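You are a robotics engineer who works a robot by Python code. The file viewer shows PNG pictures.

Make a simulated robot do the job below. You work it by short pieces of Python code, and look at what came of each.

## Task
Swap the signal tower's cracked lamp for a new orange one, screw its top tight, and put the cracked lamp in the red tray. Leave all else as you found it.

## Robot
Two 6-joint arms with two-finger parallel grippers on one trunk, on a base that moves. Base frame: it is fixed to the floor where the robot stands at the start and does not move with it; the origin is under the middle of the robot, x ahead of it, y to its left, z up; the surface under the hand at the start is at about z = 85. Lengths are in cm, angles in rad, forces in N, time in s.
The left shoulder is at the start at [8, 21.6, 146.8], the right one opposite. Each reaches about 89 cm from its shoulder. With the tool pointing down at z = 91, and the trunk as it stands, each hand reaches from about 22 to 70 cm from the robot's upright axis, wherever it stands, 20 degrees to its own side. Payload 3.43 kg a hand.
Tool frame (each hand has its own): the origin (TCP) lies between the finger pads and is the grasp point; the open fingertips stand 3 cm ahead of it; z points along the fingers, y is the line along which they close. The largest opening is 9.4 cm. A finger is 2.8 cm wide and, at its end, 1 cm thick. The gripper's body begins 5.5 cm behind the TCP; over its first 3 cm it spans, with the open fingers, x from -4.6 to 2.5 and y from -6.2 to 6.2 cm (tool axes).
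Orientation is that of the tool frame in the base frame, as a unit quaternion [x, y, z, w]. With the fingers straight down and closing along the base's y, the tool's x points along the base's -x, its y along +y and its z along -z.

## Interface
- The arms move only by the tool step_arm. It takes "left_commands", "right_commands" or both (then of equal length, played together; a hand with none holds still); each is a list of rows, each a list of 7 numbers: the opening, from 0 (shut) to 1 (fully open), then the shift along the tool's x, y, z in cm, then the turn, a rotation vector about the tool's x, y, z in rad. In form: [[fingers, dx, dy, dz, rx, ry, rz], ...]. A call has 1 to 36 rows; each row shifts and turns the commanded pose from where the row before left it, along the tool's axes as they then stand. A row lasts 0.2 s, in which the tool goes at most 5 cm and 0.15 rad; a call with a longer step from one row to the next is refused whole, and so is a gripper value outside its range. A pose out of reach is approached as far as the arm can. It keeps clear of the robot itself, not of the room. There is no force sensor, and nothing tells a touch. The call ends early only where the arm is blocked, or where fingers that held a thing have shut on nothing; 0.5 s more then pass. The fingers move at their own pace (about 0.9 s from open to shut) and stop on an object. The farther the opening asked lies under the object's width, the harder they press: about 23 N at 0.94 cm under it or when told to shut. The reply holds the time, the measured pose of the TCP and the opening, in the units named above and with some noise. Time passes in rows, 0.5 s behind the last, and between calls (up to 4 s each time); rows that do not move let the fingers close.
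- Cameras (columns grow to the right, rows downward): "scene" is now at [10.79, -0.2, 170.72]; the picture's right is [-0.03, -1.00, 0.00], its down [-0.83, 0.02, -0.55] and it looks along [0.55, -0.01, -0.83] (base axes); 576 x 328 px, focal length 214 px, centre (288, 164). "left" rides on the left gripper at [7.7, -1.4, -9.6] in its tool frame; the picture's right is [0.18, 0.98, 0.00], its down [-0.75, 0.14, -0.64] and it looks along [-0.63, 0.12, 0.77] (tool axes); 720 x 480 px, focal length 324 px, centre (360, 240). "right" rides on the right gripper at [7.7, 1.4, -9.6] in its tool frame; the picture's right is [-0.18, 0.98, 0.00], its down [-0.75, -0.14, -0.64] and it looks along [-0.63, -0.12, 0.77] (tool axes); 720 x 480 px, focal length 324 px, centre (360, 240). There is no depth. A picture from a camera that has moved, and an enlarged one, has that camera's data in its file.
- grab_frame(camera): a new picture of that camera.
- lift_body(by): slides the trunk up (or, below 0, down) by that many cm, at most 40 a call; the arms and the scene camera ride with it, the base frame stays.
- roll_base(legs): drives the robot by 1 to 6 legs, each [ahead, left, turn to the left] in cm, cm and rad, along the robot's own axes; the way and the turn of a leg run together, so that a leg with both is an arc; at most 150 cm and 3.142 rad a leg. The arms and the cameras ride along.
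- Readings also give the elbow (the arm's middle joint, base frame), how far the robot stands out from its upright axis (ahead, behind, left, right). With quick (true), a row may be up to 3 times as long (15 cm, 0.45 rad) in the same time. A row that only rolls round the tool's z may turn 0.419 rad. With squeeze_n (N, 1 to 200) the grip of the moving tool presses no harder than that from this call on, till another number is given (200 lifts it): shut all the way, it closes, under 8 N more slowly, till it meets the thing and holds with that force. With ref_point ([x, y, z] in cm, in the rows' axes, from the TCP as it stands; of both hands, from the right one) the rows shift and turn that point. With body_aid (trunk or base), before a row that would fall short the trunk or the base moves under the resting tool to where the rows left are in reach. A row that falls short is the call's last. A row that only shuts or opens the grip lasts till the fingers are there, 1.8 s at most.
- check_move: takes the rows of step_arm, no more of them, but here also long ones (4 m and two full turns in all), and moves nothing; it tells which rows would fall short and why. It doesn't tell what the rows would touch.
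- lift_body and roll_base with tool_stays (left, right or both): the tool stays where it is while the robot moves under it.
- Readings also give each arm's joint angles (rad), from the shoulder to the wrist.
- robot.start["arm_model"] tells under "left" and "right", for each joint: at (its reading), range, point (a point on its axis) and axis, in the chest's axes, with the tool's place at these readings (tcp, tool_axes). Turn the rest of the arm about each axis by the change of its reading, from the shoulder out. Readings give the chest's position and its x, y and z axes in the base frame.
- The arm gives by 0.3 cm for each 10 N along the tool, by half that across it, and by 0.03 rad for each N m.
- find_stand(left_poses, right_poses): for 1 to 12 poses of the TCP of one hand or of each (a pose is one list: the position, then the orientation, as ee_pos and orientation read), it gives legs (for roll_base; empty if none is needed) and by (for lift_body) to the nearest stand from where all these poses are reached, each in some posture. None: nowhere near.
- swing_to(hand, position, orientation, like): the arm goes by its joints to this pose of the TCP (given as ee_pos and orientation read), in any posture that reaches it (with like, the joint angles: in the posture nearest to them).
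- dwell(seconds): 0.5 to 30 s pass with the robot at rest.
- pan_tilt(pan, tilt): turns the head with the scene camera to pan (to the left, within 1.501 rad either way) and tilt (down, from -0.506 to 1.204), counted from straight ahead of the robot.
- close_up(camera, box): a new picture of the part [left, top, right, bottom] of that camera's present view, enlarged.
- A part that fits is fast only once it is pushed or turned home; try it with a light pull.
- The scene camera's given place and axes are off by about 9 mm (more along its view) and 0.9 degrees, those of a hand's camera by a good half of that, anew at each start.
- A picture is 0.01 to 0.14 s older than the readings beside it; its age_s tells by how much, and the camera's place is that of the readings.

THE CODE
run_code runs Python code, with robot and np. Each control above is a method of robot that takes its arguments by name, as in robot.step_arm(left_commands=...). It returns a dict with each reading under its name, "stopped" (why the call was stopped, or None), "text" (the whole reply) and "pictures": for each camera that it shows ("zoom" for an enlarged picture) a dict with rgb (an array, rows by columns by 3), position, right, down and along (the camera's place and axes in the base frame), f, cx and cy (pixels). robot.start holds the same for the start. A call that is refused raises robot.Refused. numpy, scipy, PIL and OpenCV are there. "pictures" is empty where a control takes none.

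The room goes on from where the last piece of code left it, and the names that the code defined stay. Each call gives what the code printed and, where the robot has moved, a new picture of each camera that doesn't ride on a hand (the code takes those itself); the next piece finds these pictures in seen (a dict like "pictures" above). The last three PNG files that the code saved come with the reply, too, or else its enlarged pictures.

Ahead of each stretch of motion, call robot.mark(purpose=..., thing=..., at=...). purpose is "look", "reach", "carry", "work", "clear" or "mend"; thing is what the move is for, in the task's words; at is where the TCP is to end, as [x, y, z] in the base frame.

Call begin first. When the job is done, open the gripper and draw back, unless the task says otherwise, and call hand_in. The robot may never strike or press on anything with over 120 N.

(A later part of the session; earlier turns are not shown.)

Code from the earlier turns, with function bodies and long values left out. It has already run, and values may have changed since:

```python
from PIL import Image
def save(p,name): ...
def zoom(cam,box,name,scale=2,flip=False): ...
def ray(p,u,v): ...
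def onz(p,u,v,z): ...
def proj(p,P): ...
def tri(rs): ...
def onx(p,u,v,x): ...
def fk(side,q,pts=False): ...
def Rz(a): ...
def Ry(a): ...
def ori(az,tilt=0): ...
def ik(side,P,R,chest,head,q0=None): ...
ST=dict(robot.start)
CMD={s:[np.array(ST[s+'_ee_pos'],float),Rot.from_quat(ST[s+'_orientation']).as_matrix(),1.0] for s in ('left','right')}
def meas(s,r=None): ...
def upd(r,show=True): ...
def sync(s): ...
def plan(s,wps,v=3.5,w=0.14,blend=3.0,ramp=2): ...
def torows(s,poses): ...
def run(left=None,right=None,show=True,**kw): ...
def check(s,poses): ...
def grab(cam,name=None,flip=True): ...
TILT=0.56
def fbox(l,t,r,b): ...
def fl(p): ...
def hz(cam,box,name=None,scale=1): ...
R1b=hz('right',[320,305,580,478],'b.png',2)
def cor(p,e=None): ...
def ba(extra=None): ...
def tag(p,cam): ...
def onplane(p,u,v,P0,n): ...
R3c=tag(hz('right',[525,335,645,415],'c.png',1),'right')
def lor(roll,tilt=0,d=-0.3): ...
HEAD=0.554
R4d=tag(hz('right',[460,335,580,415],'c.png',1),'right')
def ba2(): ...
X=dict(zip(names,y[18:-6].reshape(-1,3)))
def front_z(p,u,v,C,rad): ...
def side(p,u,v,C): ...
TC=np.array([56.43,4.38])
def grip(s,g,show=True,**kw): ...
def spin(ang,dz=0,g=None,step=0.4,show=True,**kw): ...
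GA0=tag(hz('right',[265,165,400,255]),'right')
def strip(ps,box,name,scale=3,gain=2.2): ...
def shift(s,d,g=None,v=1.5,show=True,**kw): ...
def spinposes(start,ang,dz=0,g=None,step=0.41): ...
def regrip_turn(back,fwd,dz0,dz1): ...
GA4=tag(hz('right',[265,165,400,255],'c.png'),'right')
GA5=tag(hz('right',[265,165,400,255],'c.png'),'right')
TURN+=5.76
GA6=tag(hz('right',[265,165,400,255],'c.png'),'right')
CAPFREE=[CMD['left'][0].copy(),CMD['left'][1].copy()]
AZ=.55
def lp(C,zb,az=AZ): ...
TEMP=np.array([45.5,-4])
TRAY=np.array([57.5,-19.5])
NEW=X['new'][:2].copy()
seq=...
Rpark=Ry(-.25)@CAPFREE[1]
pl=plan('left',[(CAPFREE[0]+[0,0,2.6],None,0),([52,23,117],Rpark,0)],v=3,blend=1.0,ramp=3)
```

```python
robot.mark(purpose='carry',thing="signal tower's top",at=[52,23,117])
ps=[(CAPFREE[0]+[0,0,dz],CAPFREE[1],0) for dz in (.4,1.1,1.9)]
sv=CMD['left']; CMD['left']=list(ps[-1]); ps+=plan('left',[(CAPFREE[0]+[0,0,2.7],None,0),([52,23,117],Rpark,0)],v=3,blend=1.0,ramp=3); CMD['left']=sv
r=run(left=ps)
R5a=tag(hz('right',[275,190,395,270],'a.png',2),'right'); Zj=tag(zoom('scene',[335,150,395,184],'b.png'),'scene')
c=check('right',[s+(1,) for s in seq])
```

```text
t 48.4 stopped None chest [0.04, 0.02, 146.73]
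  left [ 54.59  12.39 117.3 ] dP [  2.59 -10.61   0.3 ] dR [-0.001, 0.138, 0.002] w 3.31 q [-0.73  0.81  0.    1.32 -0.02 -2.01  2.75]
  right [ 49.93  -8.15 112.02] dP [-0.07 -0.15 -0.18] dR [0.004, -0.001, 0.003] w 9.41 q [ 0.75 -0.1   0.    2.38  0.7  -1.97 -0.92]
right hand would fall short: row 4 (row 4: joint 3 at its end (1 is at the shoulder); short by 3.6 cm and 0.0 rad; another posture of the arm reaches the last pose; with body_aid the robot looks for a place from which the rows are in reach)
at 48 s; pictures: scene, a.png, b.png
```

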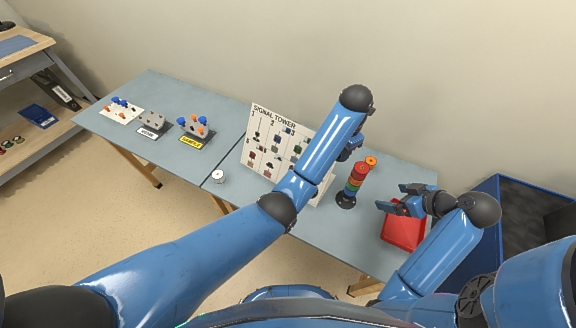

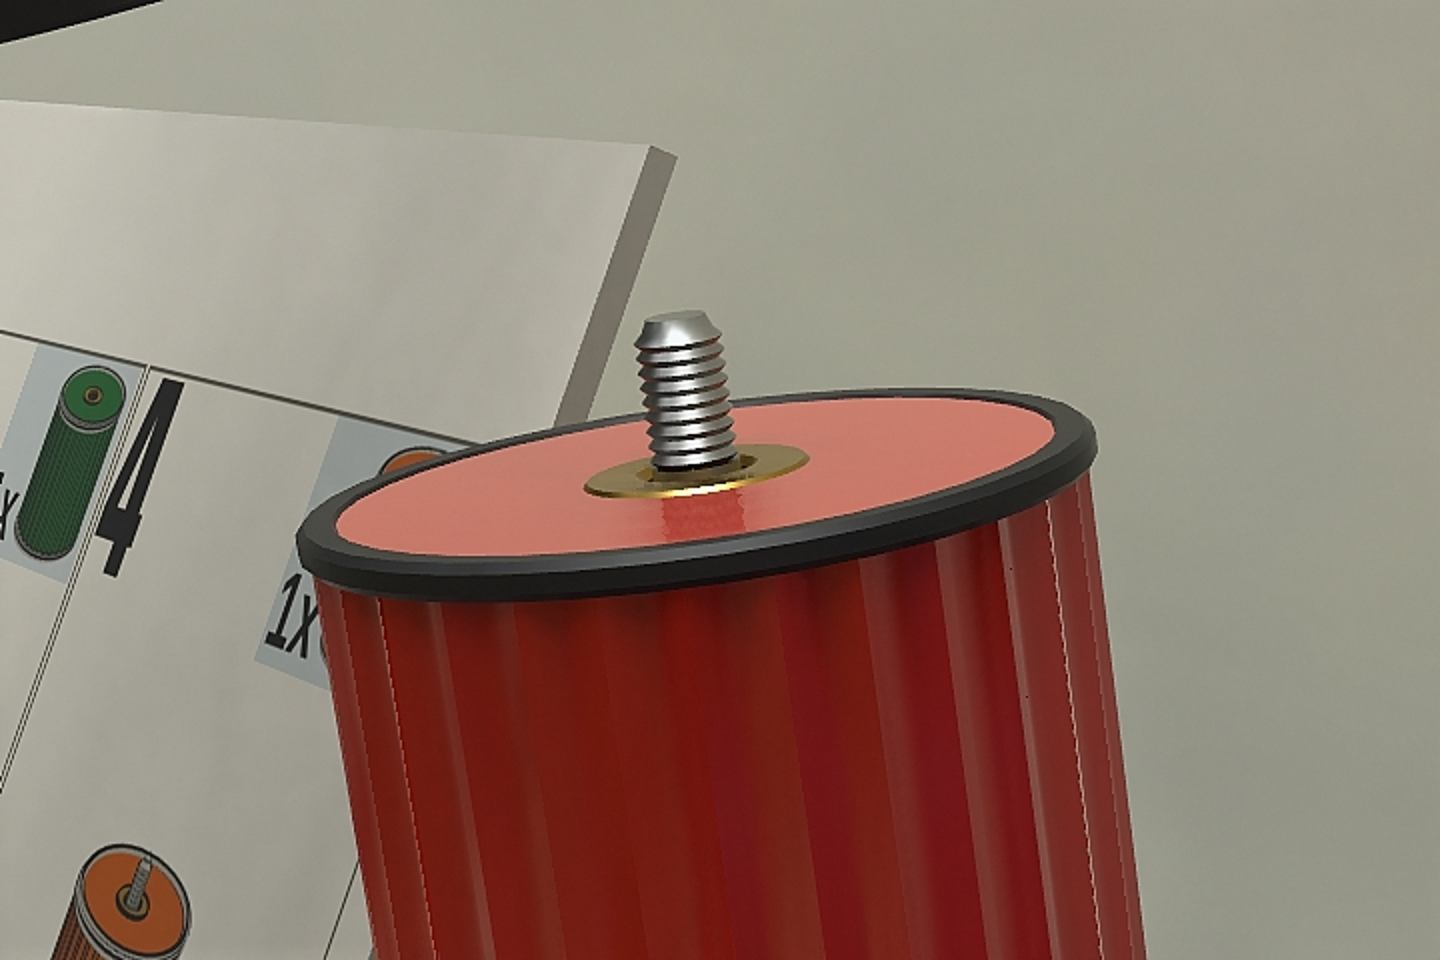

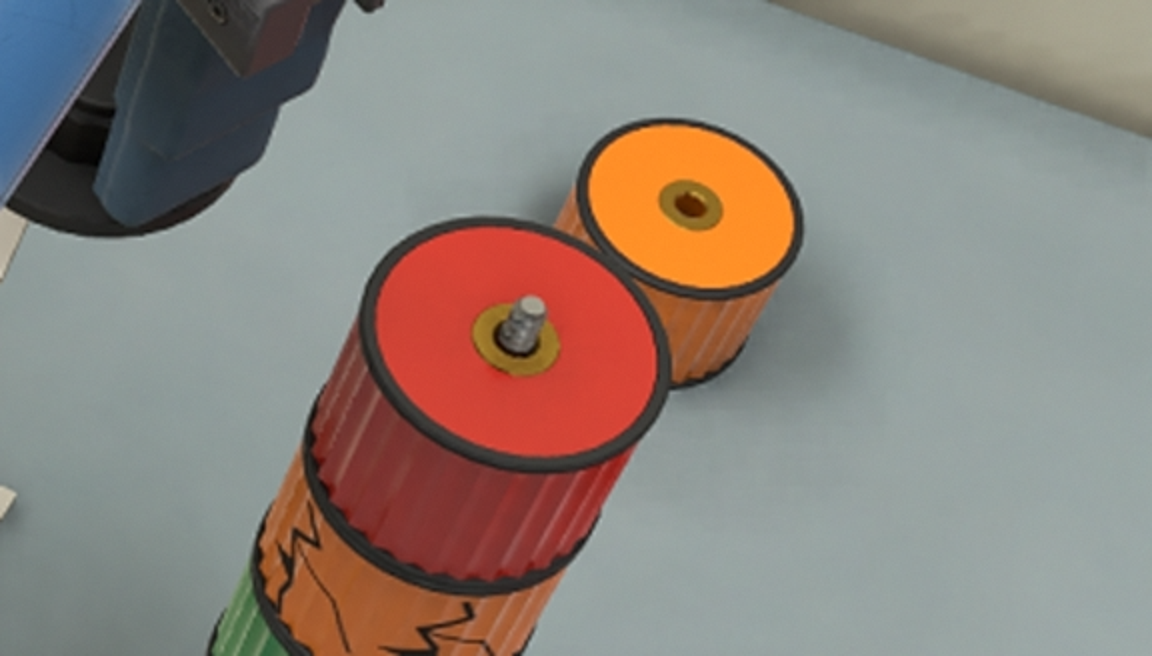

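```python
print(r['text']); print([k for k in r])
print([p[0] for p in ps])
sync('left'); CMD['left'][2]=0
Rpark=Ry(-.33)@CAPFREE[1]
pl=plan('left',[([53,24,117],Rpark,0)],v=3,ramp=2); c=check('left',pl)
def margins(s,ps):
    q=ST[s+'_joint angles']; Q=[];E=[]
    for P,R,g in ps:
        q,e,pts=ik(s,P,R,np.array(ST['chest position']),HEAD,q); Q.append(q);E.append(e)
    Q=np.array(Q); print(s,len(ps),'min',Q.min(0),'max',Q.max(0),'err',round(max(E),2))
margins('left',pl)
pre=lp(TC-5.5*np.array([np.cos(AZ),np.sin(AZ)]),106.2)
pr=plan('right',[pre+(.9,)],v=2.0,w=.1); margins('right',pr); c=check('right',pr)
```

```text
time: 48.4
left_ee_pos: [54.59, 12.39, 117.3]
left_orientation: [0.96, -0.276, 0.054, -0.015]
left_width: 3.31
left_joint angles: [-0.731, 0.805, 0.0, 1.316, -0.023, -2.011, 2.747]
left_elbow: [23.69, 17.5, 124.19]
left hand out of reach, approached as far as the arm can: row 8 (row 8: joint 5 at its end (1 is at the shoulder); short by 1.1 cm and 0.0 rad)
right_ee_pos: [49.93, -8.15, 112.02]
right_orientation: [-0.495, 0.805, 0.171, 0.277]
right_width: 9.41
right_joint angles: [0.752, -0.099, 0.0, 2.379, 0.702, -1.97, -0.916]
right_elbow: [18.27, -13.89, 110.65]
left joints allow a turn about the tool's z of: [5.76, -0.175]
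trunk travel left (down, up): [-80.0, 4.0]
robot x, y, heading: [0.26, -0.23, 0.555]
stands out: [59.0, 39.3, 36.6, 45.9]
chest position: [0.04, 0.02, 146.73]
chest axes: [[0.8507, 0.5257, -0.0002], [-0.5257, 0.8507, 0.0002], [0.0003, -0.0001, 1.0]]
head pan, tilt: [-0.026, 0.986]
['stopped', 'text', 'time', 'left_ee_pos', 'left_orientation', 'left_width', 'left_joint angles', 'left_elbow', 'left hand out of reach, approached as far as the arm can', 'right_ee_pos', 'right_orientation', 'right_width', 'right_joint angles', 'right_elbow', "left joints allow a turn about the tool's z of", 'trunk travel left (down, up)', 'robot x, y, heading', 'stands out', 'chest position', 'chest axes', 'head pan, tilt', 'pictures']
[array([ 56.49,   4.41, 115.32]), array([ 56.49,   4.41, 116.02]), array([ 56.49,   4.41, 116.82]), array([ 56.45,   4.56, 117.47]), array([ 56.13,   5.91, 117.57]), array([ 55.63,   7.96, 117.5 ]), array([ 54.97,  10.69, 117.41]), array([ 54.31,  13.43, 117.32]), array([ 53.65,  16.16, 117.23]), array([ 52.99,  18.9 , 117.14]), array([ 52.5 ,  20.95, 117.07]), array([ 52.17,  22.32, 117.02]), array([ 52.,  23., 117.])]
every row is in reach
left 6 min [-0.72  0.61  0.    1.35 -0.02 -2.01  2.56] max [-0.53  0.79  0.    1.64  0.01 -1.92  2.73] err 0.0
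right 8 min [ 0.17 -0.16  0.    2.39  0.09 -1.95 -0.87] max [ 0.72 -0.11  0.    2.43  0.67 -1.7  -0.13] err 0.0
every row is in reach
at 48 s; pictures: scene
```

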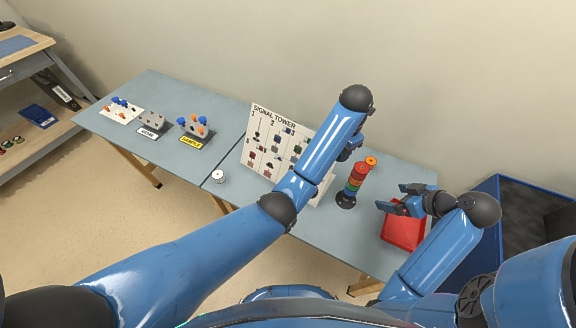

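```python
def run(left=None,right=None,show=True,**kw):
    d={k:list(x) for k,x in (('left',left),('right',right)) if x}; N=max(map(len,d.values()))
    for k in d: d[k]+=[d[k][-1]]*(N-len(d[k]))
    for i in range(0,N,36):
        r=robot.step_arm(**{k+'_commands':torows(k,x[i:i+36]) for k,x in d.items()},**kw)
        for k,x in d.items(): CMD[k]=list(x[i:i+36][-1])
        upd(r,show)
        if r['stopped'] or any('reach' in k or 'short' in k for k in r): print('!!',r['text']); r['bad']=True; break
    return r
Rpark=Ry(-.36)@CAPFREE[1]
pl=plan('left',[([53.5,24,117],Rpark,0)],v=3,ramp=2); margins('left',pl)
robot.mark(purpose='reach',thing='red lamp',at=[float(v) for v in lp(TC,106)[0]])
r=run(left=pl,right=pr)
R6=tag(fl(grab('right','a.png')),'right'); R6a=tag(hz('right',[270,175,450,295],'b.png',2),'right'); P6=meas('right')
print(proj(cor(R6a),[TC[0],TC[1],111.25])*2,proj(cor(R6a),[TC[0],TC[1],110.2])*2,proj(cor(R5a),[TC[0],TC[1],111.25])*2,proj(cor(Zj),[TC[0],TC[1],111.25])*2)
```

```text
left 6 min [-0.72  0.61  0.    1.35 -0.02 -2.    2.56] max [-0.53  0.78  0.    1.64  0.01 -1.89  2.73] err 0.0
t 50.4 stopped None chest [0.04, 0.04, 146.73]
  left [ 53.67  24.18 116.88] dP [ 0.17  0.18 -0.12] dR [0.001, 0.002, -0.001] w 3.31 q [-0.52  0.61  0.    1.63  0.01 -1.88  2.55]
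  right [ 51.42   1.17 110.09] dP [ 0.13 -0.06 -0.01] dR [-0.001, -0.004, -0.007] w 8.58 q [ 0.17 -0.14  0.    2.39  0.09 -1.69 -0.13]
[462.98 100.7 ] [483.91 254.09] [662.44 299.08] [528.51 311.14]
at 50 s; pictures: scene, a.png, b.png
```

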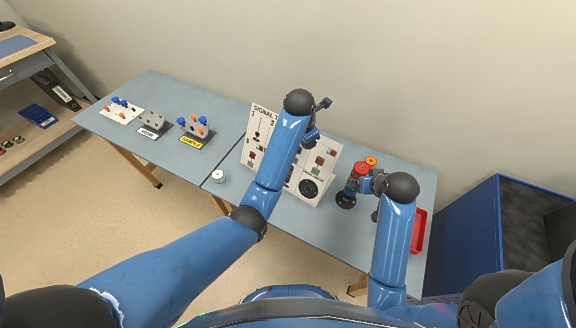

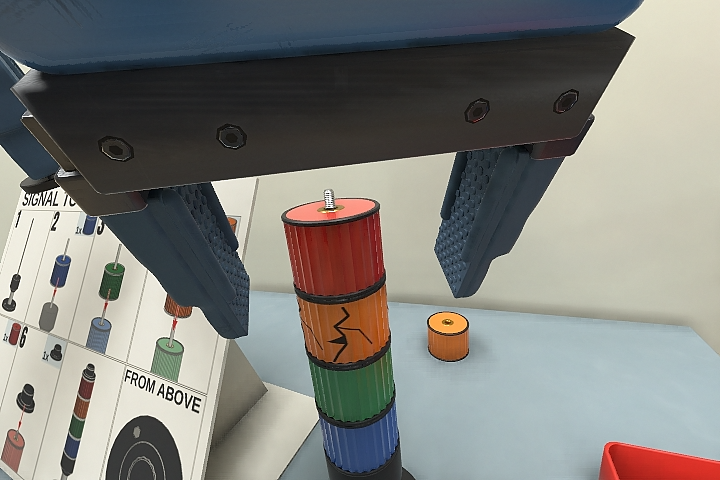

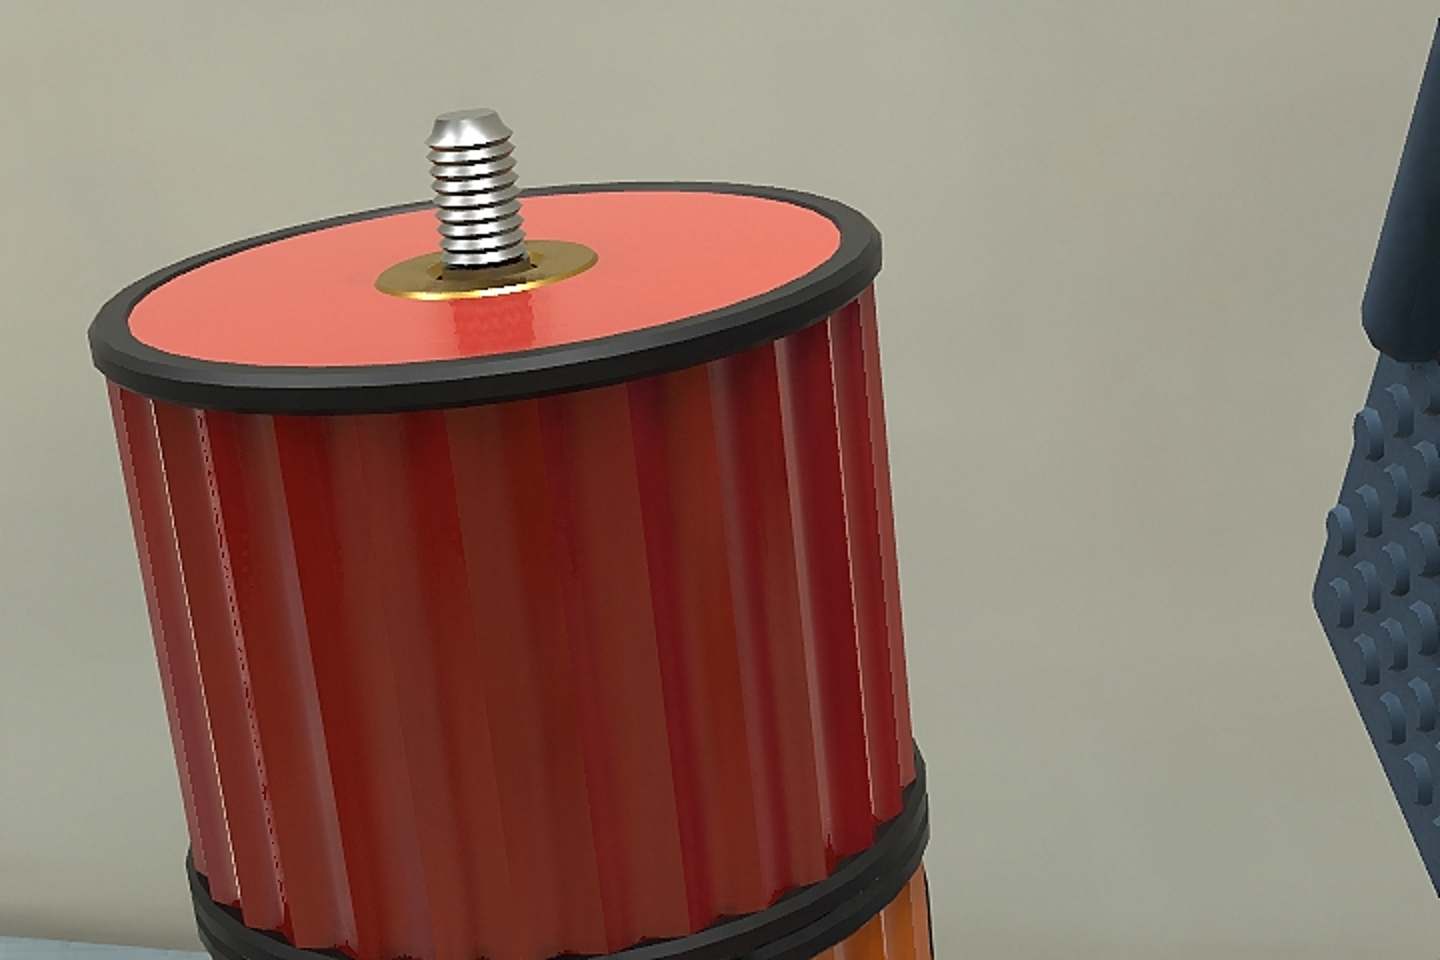

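```python
ZR=105.95; ZO=101.75
P,R=lp(TC,ZR); pr=plan('right',[(P+[-.05,.03,0],R,.78)],v=1.8); pr.append(pr[-1][:2]+(0,))
r=run(right=pr)
HB=[255,175,465,385]
def held(name=None):
    return tag(hz('right',[210,185,510,385],name,2),'right')
H1=held('a.png'); PH1=meas('right'); CH1=[CMD['right'][0].copy(),CMD['right'][1].copy()]; F1=tag(fl(grab('right','b.png')),'right')
```

```text
t 53.1 stopped None chest [0.02, 0.04, 146.73]
  left [ 53.66  24.17 116.89] dP [ 0.16  0.17 -0.11] dR [0.001, 0.002, -0.001] w 3.31 q [-0.52  0.61  0.    1.63  0.01 -1.88  2.55]
  right [ 55.98   4.01 109.73] dP [ 0.05 -0.12 -0.12] dR [-0.002, 0.001, -0.002] w 5.67 q [ 0.14  0.    0.    2.23  0.07 -1.68 -0.11]
at 53 s; pictures: scene, a.png, b.png
```

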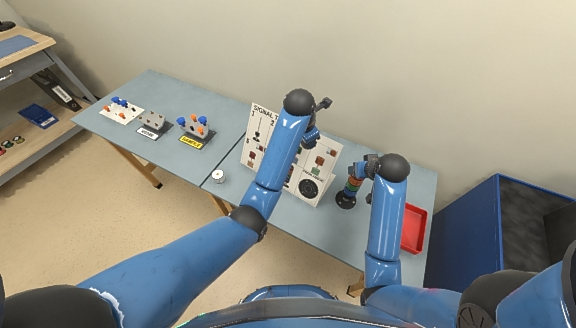

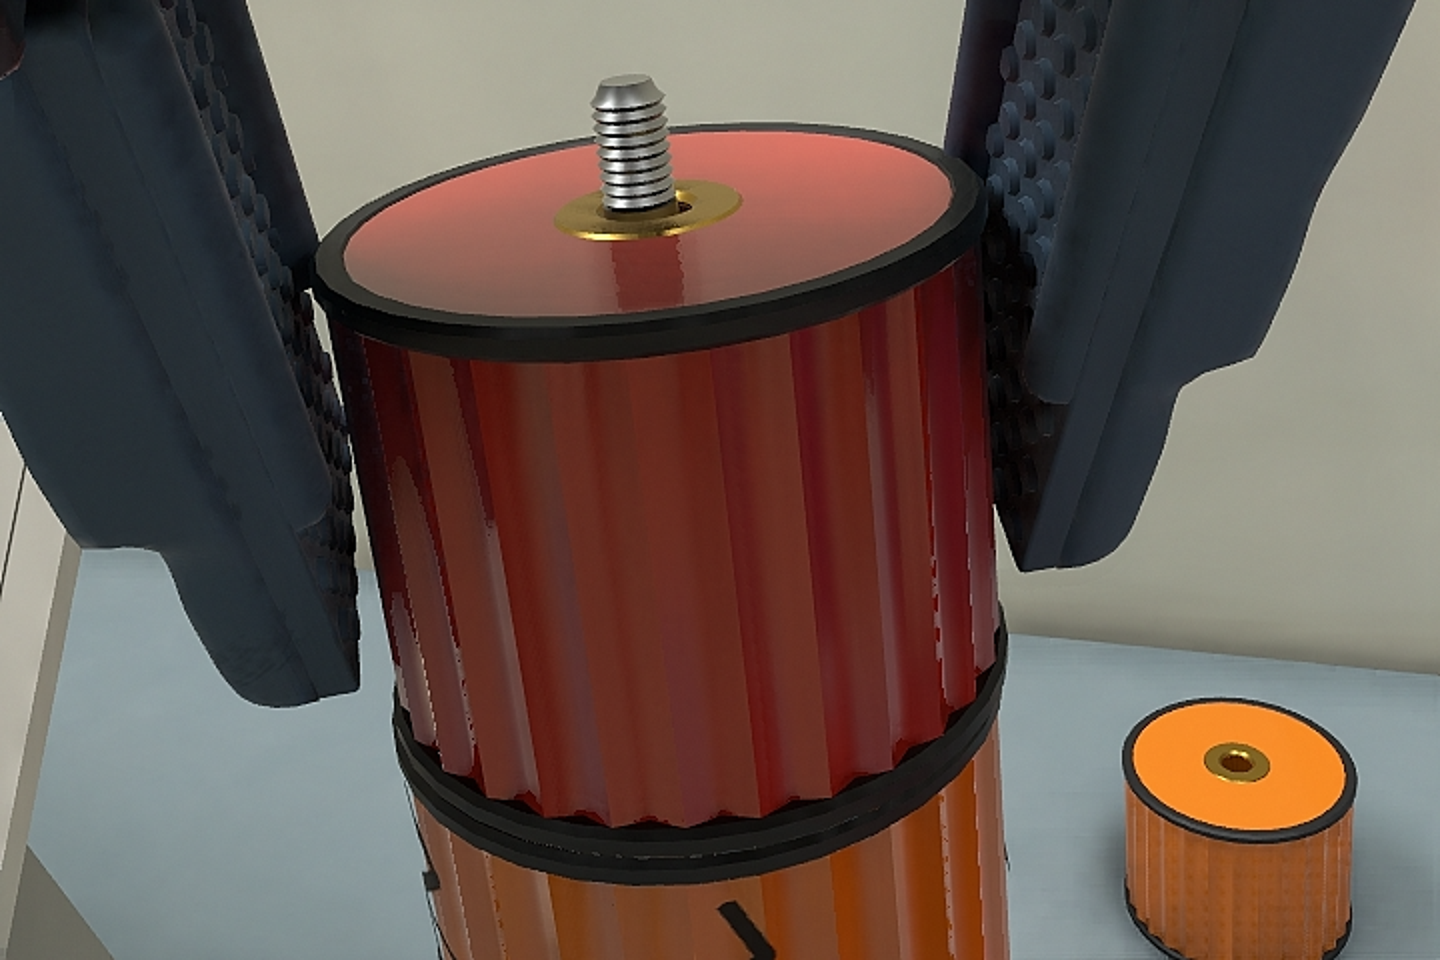

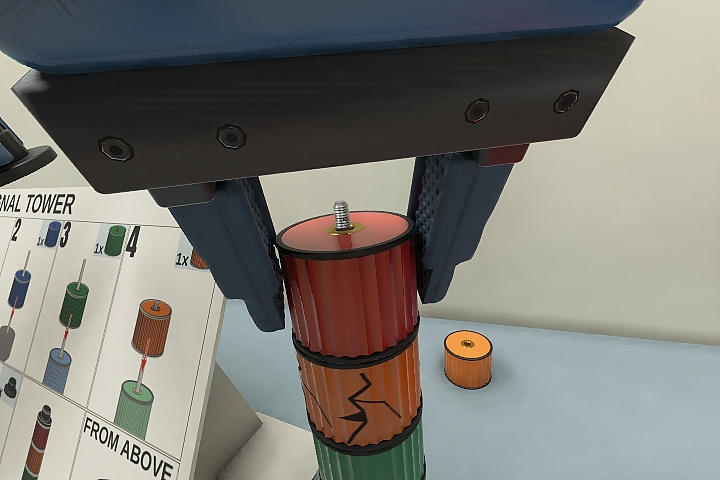

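```python
def bright(name,g=2.2):
    im=np.asarray(Image.open(name)).astype(float); Image.fromarray((255*(im/255)**(1/g)).astype(np.uint8)).save(name)
_=hz('right',[205,215,385,340],'a.png',2); bright('a.png',1.6); _=hz('right',[340,190,520,310],'b.png',2); bright('b.png',1.6)
r=robot.grab_frame(camera='right'); print(r['text'])
```

```text
taken
at 53 s; pictures: a.png, b.png
```

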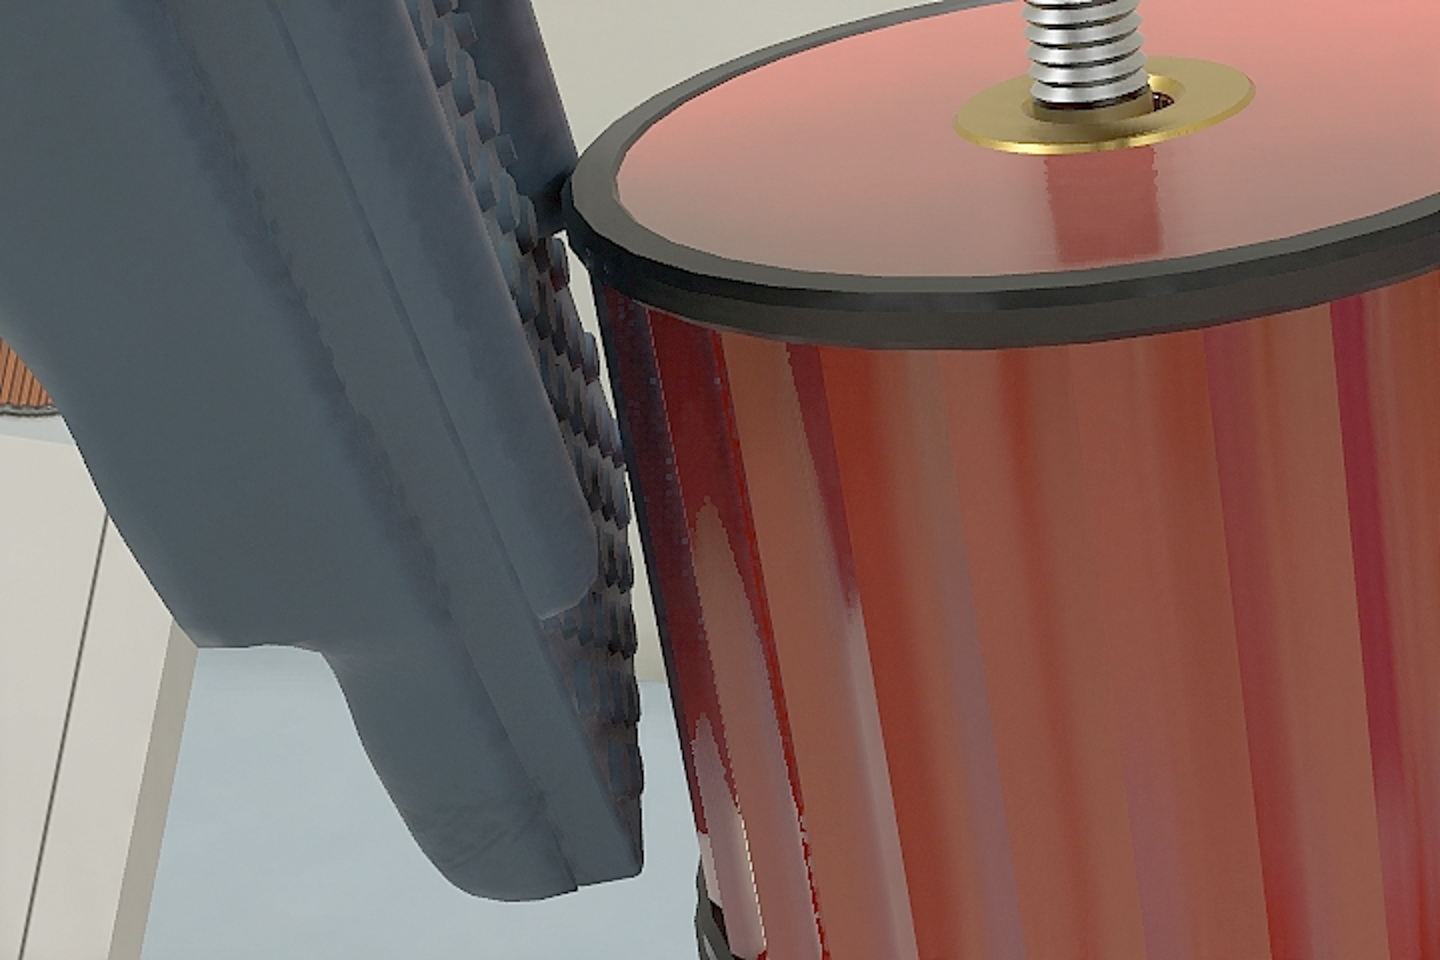

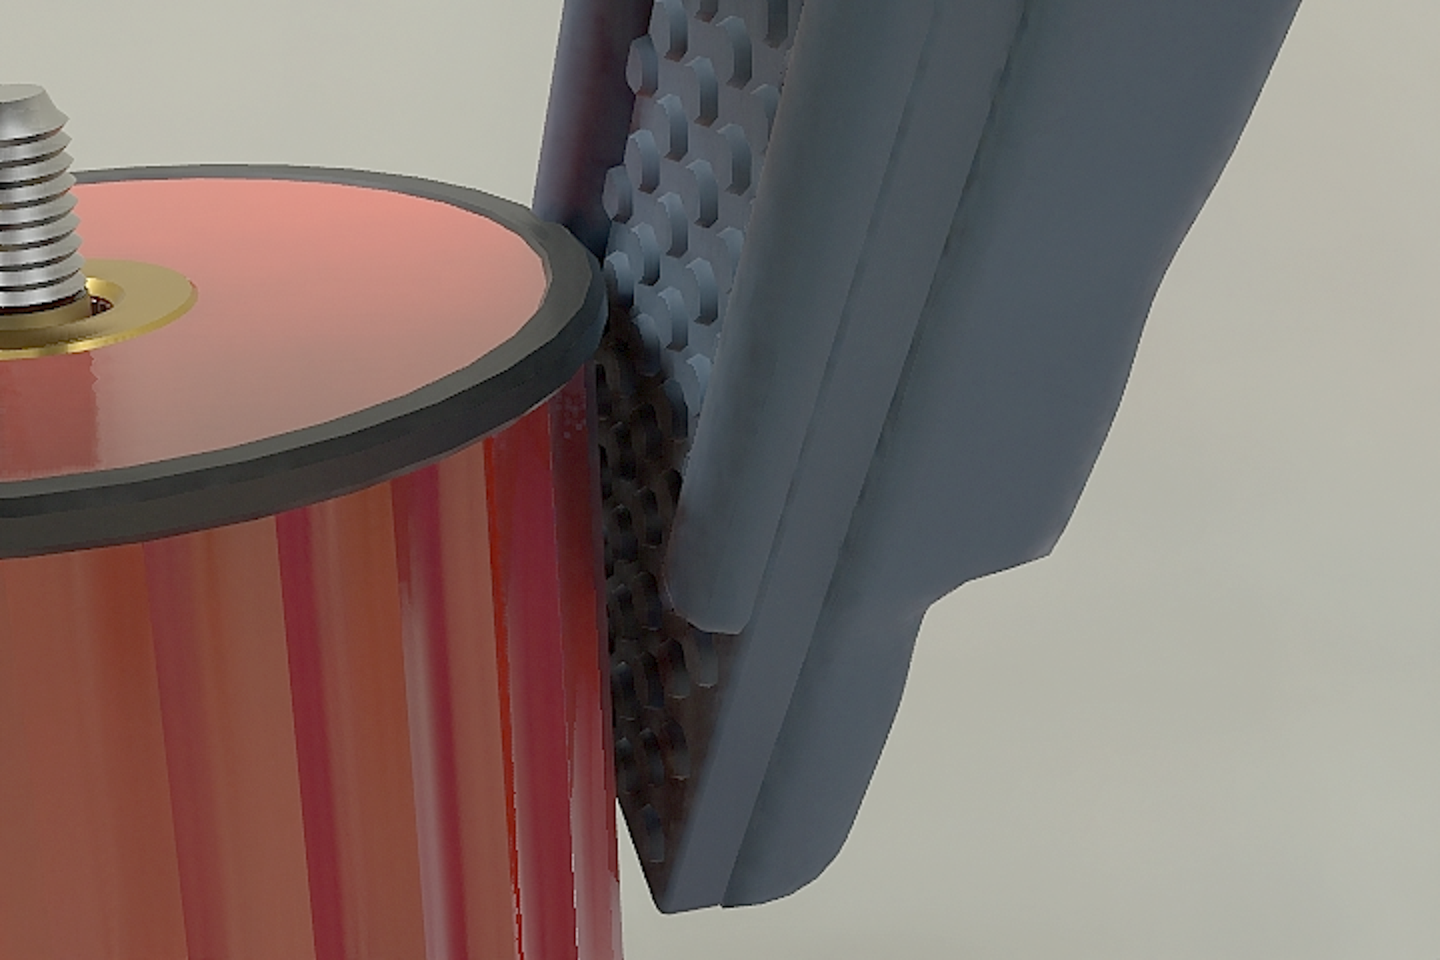

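```python
P,R=PH1; w=5.67/2; p=cor(H1)
def tool(Q): return R.T@(Q-P)
def hv(Q): d=Q-P; return np.round([d[0]*np.cos(AZ)+d[1]*np.sin(AZ),-d[0]*np.sin(AZ)+d[1]*np.cos(AZ),d[2]],2)
for nm,u,v,yy in [('near base L',297,532,w+.08),('near top L',325,520,w-.17),('near base R',1066,403,-w-.08),('near top R',1030,392,-w+.17),('far L',311,288,w-.12),('tip L',358,690,w+.08),('tip R',1023,572,-w-.08)]:
    Q=onplane(p,u/2,v/2,P+R@[0,yy,0],R[:,1]); print(nm,tool(Q),hv(Q))
tip,_=tri([ray(cor(H1),625/2,80/2),ray(cor(R6a),465/2,115/2),ray(cor(R5a),675/2,315/2)]); print('rod tip',tip,_,hv(tip))
hole,_=tri([ray(cor(H1),648/2,208/2),ray(cor(R6a),486/2,268/2),ray(cor(R5a),696/2,469/2)]); print('top',hole,_,hv(hole))
print('new',tri([ray(cor(H1),1237/2,762/2),ray(cor(R4d),359.5,139.5),ray(cor(R3c),356,152),ray(cor(R1b),460,63)]), onz(cor(H1),1237/2,762/2,89.15))
```

```text
near base L [1.7  2.92 0.1 ] [-1.38  2.92 -0.99]
near top L [ 1.84  2.67 -0.23] [-1.68  2.67 -0.79]
near base R [ 1.19 -2.91  0.88] [-0.55 -2.92 -1.37]
near top R [ 1.04 -2.67  0.86] [-0.43 -2.67 -1.28]
far L [-0.2   2.71 -0.2 ] [0.07 2.72 0.28]
tip L [1.82 2.92 2.37] [-0.29  2.91 -2.98]
tip R [ 1.3  -2.91  3.42] [ 0.7  -2.92 -3.59]
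rod tip [ 56.57   4.49 111.12] [np.float64(0.028883372399879592), np.float64(0.030995811999714917), np.float64(0.006013780343623797)] [0.76 0.1  1.39]
top [ 56.53   4.43 110.07] [np.float64(0.00327161329808524), np.float64(0.006739680006779482), np.float64(0.004002846096230676)] [0.69 0.08 0.34]
new (array([79.03,  1.7 , 88.88]), [np.float64(0.055474580213538634), np.float64(0.1121117213973961), np.float64(0.059194312568311605), np.float64(0.10001471479475965)]) [78.6   1.7  89.15]
at 53 s; pictures: none, as the robot has not moved
```

```python
def lp(C,zb,az=AZ): return np.array([C[0]-.8*np.cos(az),C[1]-.8*np.sin(az),zb+4.7]),ori(az,TILT)
TR=np.array([56.45,4.53]); ZR=105.88; ZO=ZR-4.2
P,R=lp(TR,ZR); print(P)
robot.mark(purpose='mend',thing='red lamp',at=[float(v) for v in P])
P0,R0_,_=CMD['right']
r=run(right=[(P0,R0_,.72),((P0+P)/2,R,.72),(P,R,.72),(P,R,.72),(P,R,0)])
H2=held('a.png'); PH2=meas('right'); CH2=[CMD['right'][0].copy(),CMD['right'][1].copy()]
```

```text
[ 55.77   4.11 110.58]
t 55.7 stopped None chest [0.03, 0.04, 146.73]
  left [ 53.67  24.17 116.88] dP [ 0.17  0.17 -0.12] dR [0.001, 0.002, -0.001] w 3.31 q [-0.52  0.61  0.    1.63  0.01 -1.88  2.55]
  right [ 55.81   4.14 110.48] dP [ 0.04  0.03 -0.1 ] dR [-0.002, 0.002, -0.003] w 5.31 q [ 0.14  0.01  0.    2.25  0.07 -1.7  -0.1 ]
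at 56 s; pictures: scene, a.png
```

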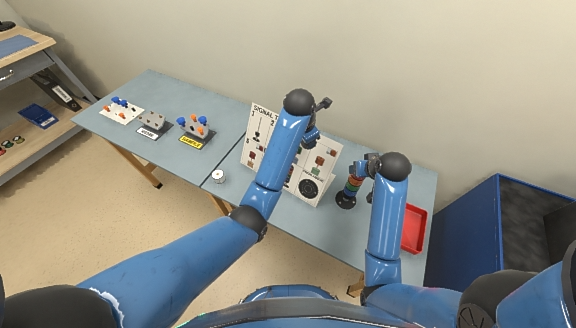

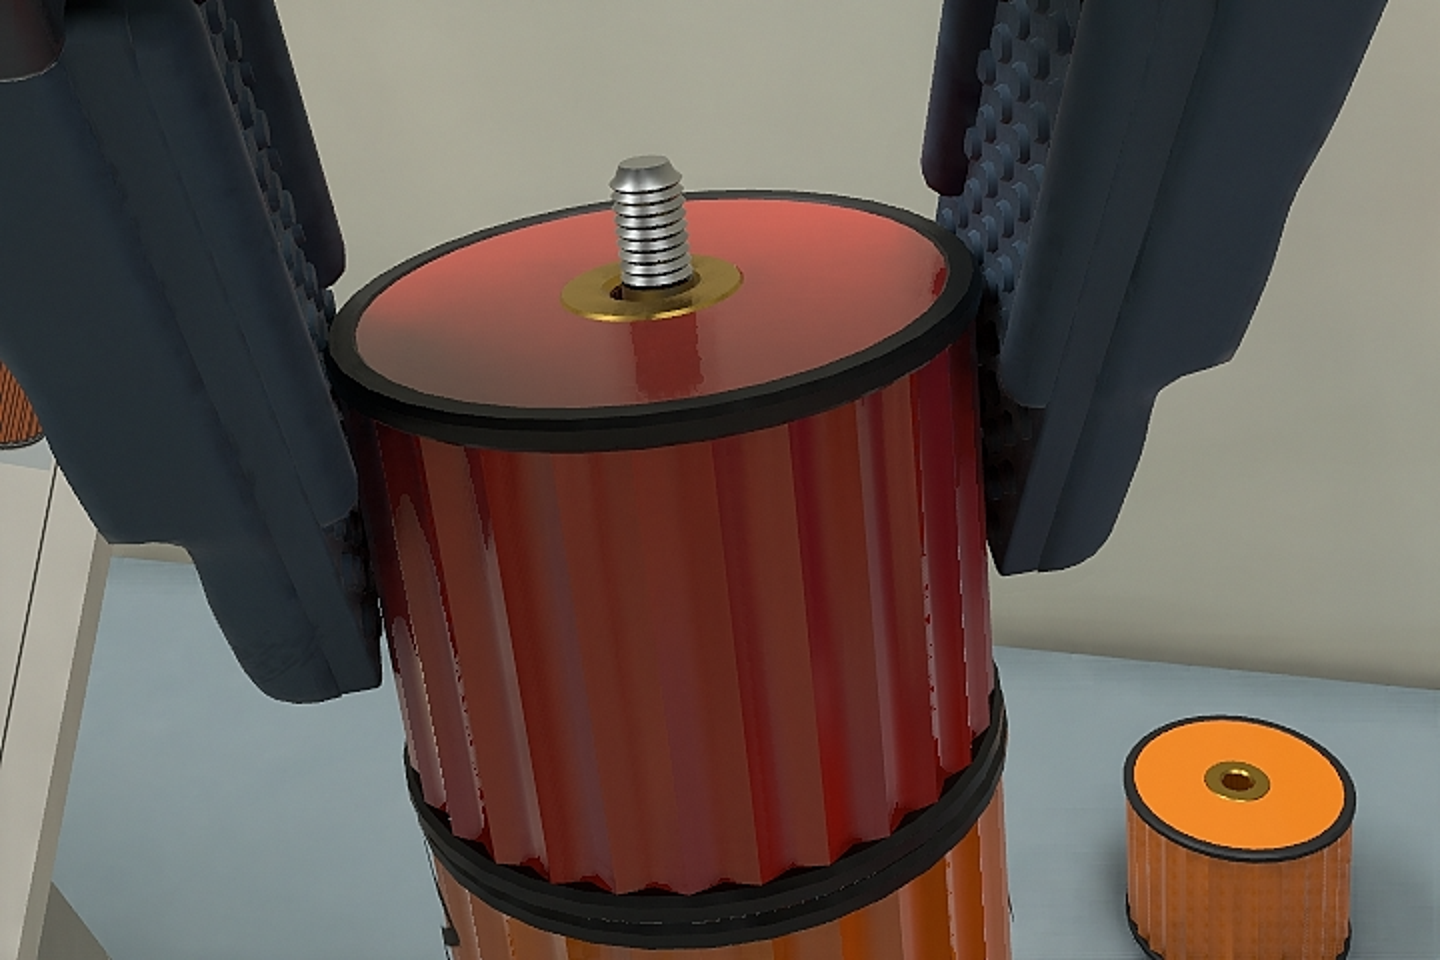

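```python
P,R=CH2
up=P+[.02,-.03,8.0]
pr=plan('right',[(up,R,0)],v=1.6); margins('right',pr); c=check('right',pr)
TEMP=np.array([46,-4.5]); Pt,Rt=lp(TEMP,84.8)
sv=CMD['right']; CMD['right']=list(pr[-1]); pr2=plan('right',[([54,-4,116],R,0),(Pt+[0,0,7],Rt,0),(Pt+[0,0,.8],Rt,0)],v=3.5); CMD['right']=sv
margins('right',pr2); c2=check('right',pr+pr2)
```

```text
right 8 min [ 0.14  0.02  0.    2.26  0.07 -1.99 -0.1 ] max [ 0.14  0.18  0.    2.37  0.08 -1.72 -0.08] err 0.0
every row is in reach
right 13 min [ 0.17 -0.49  0.    2.    0.09 -1.98 -0.43] max [ 0.38  0.16  0.    2.45  0.22 -1.   -0.1 ] err 0.0
right hand would fall short: row 18, 19, 20, 21 (row 18: the arm would meet the robot's body; short by 2.8 cm and 0.0 rad; the last pose is in reach with the trunk moved by -15.0 cm; with body_aid the robot looks for a place from which the rows are in reach)
at 56 s; pictures: scene
```

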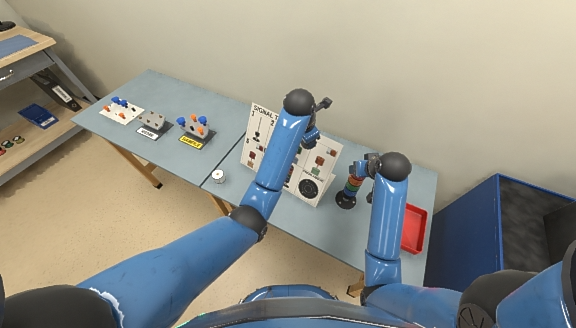

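```python
def chain(s,segs):
    sv=CMD[s]; out=[]
    for wps,kw in segs:
        if out: CMD[s]=list(out[-1])
        out+=plan(s,wps,**kw)
    CMD[s]=sv; return out
for C,az in [((45,1),.5),((46,-1),.4),((47,-3),.3),((49,-4),.3)]:
    Pt,Rt=lp(C,84.8,az)
    ps=chain('right',[([(up,R,0)],dict(v=1.6)),([([50,-1,116],R,0),(Pt+[0,0,7],Rt,0),(Pt,Rt,0)],dict(v=3.5))])
    print(C,az); margins('right',ps); check('right',ps)
for az in (.1,.25):
    Pt,Rt=lp(TRAY,85,az)
    ps=chain('right',[([(up,R,0)],dict(v=1.6)),([([56,-6,116],R,0),(Pt+[0,0,8],Rt,0),(Pt,Rt,0)],dict(v=3.5))])
    print('tray',az); margins('right',ps); check('right',ps)
```

```text
(45, 1) 0.5
right 20 min [ 0.03 -0.46  0.    1.96 -0.01 -1.99 -0.14] max [ 0.21  0.18  0.    2.52  0.12 -0.95  0.02] err 0.0
every row is in reach
(46, -1) 0.4
right 20 min [ 0.09 -0.46  0.    1.96 -0.04 -1.99 -0.14] max [ 0.22  0.18  0.    2.52  0.12 -0.95  0.08] err 0.0
every row is in reach
(47, -3) 0.3
right 20 min [ 0.14 -0.46  0.    1.96 -0.07 -1.99 -0.14] max [ 0.23  0.18  0.    2.52  0.12 -0.96  0.13] err 0.0
every row is in reach
(49, -4) 0.3
right 20 min [ 0.14 -0.41  0.    1.93 -0.02 -1.99 -0.14] max [ 0.24  0.18  0.    2.52  0.12 -0.97  0.03] err 0.0
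every row is in reach
tray 0.1
right 22 min [ 0.14 -0.2   0.    1.77  0.07 -1.99 -0.38] max [ 0.79  0.18  0.    2.4   0.25 -1.05 -0.08] err 0.0
every row is in reach
tray 0.25
right 22 min [ 0.14 -0.18  0.    1.75  0.07 -1.99 -0.61] max [ 0.84  0.18  0.    2.41  0.31 -1.11 -0.08] err 0.0
every row is in reach
at 56 s; pictures: scene
```

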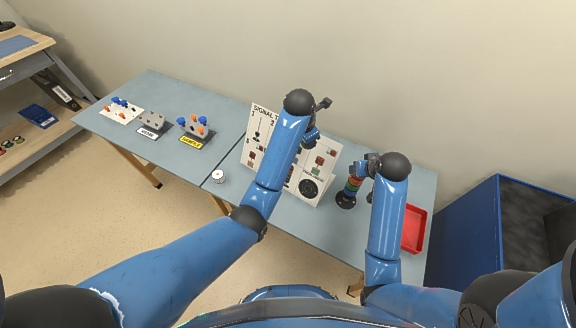

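```python
TEMP=np.array([46,-1.]); AZT=.4; Pt,Rt=lp(TEMP,84.8,AZT)
robot.mark(purpose='carry',thing='red lamp',at=[float(v) for v in Pt])
r=run(right=plan('right',[(up,R,0)],v=1.6))
def held2(name=None): return tag(hz('right',[195,205,525,425],name,2),'right')
U2=held2('a.png'); H2u=held(); PU2=meas('right'); CU2=CMD['right'][0].copy()
```

```text
t 57.6 stopped None chest [0.05, 0.04, 146.73]
  left [ 53.69  24.18 116.87] dP [ 0.19  0.18 -0.13] dR [0.001, 0.002, -0.001] w 3.31 q [-0.52  0.61  0.    1.63  0.01 -1.88  2.55]
  right [ 55.8    4.07 118.39] dP [ 0.01 -0.01 -0.19] dR [-0.002, 0.002, -0.003] w 5.31 q [ 0.14  0.18  0.    2.37  0.07 -1.99 -0.08]
at 58 s; pictures: scene, a.png
```

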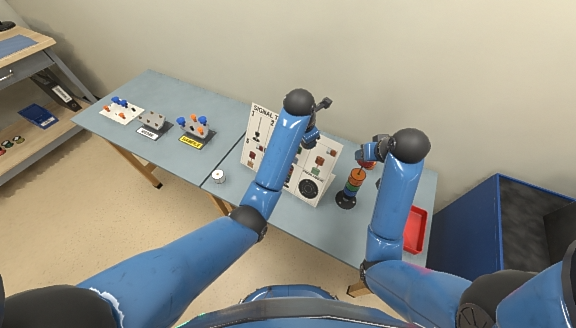

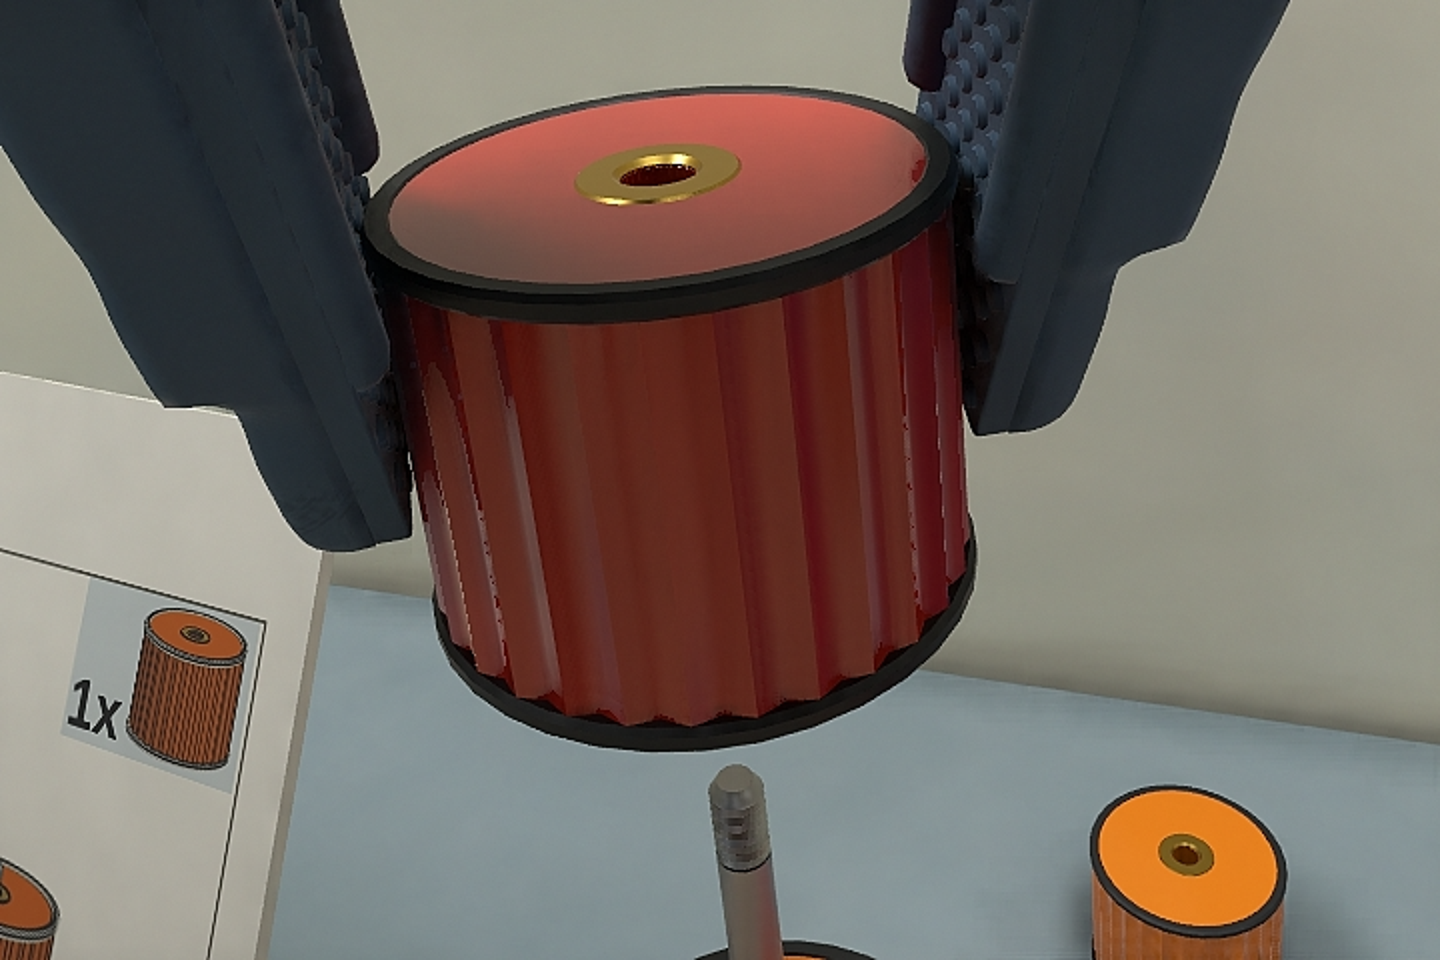

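```python
print('new',tri([ray(cor(U2),1186.5/2,855/2),ray(cor(H2),1237/2,780/2),ray(cor(R4d),359.5,139.5),ray(cor(R3c),356,152),ray(cor(R1b),460,63),ray(cor(Zj),690/2,205/2)]))
ps=plan('right',[([50,-1,116],R,0),(Pt+[0,0,7],Rt,0),(Pt+[0,0,.3],Rt,0)],v=3.5,ramp=3)
r=run(right=ps)
D2=tag(fl(grab('right','b.png')),'right'); D2z=held2('a.png')
```

```text
new (array([78.77,  1.55, 89.09]), [np.float64(0.02539925080915074), np.float64(0.024509112338001918), np.float64(0.11129322572777908), np.float64(0.02312663912299226), np.float64(0.08405580508095327), np.float64(0.017645273120955218)])
t 60.5 stopped None chest [0.03, 0.03, 146.73]
  left [ 53.67  24.17 116.88] dP [ 0.17  0.17 -0.12] dR [0.001, 0.002, -0.001] w 3.31 q [-0.52  0.61  0.    1.63  0.01 -1.88  2.55]
  right [45.23 -1.33 89.89] dP [-0.03 -0.02  0.09] dR [0.003, -0.002, -0.001] w 5.31 q [ 0.09 -0.45  0.    1.97 -0.04 -0.95  0.08]
at 61 s; pictures: scene, b.png, a.png
```

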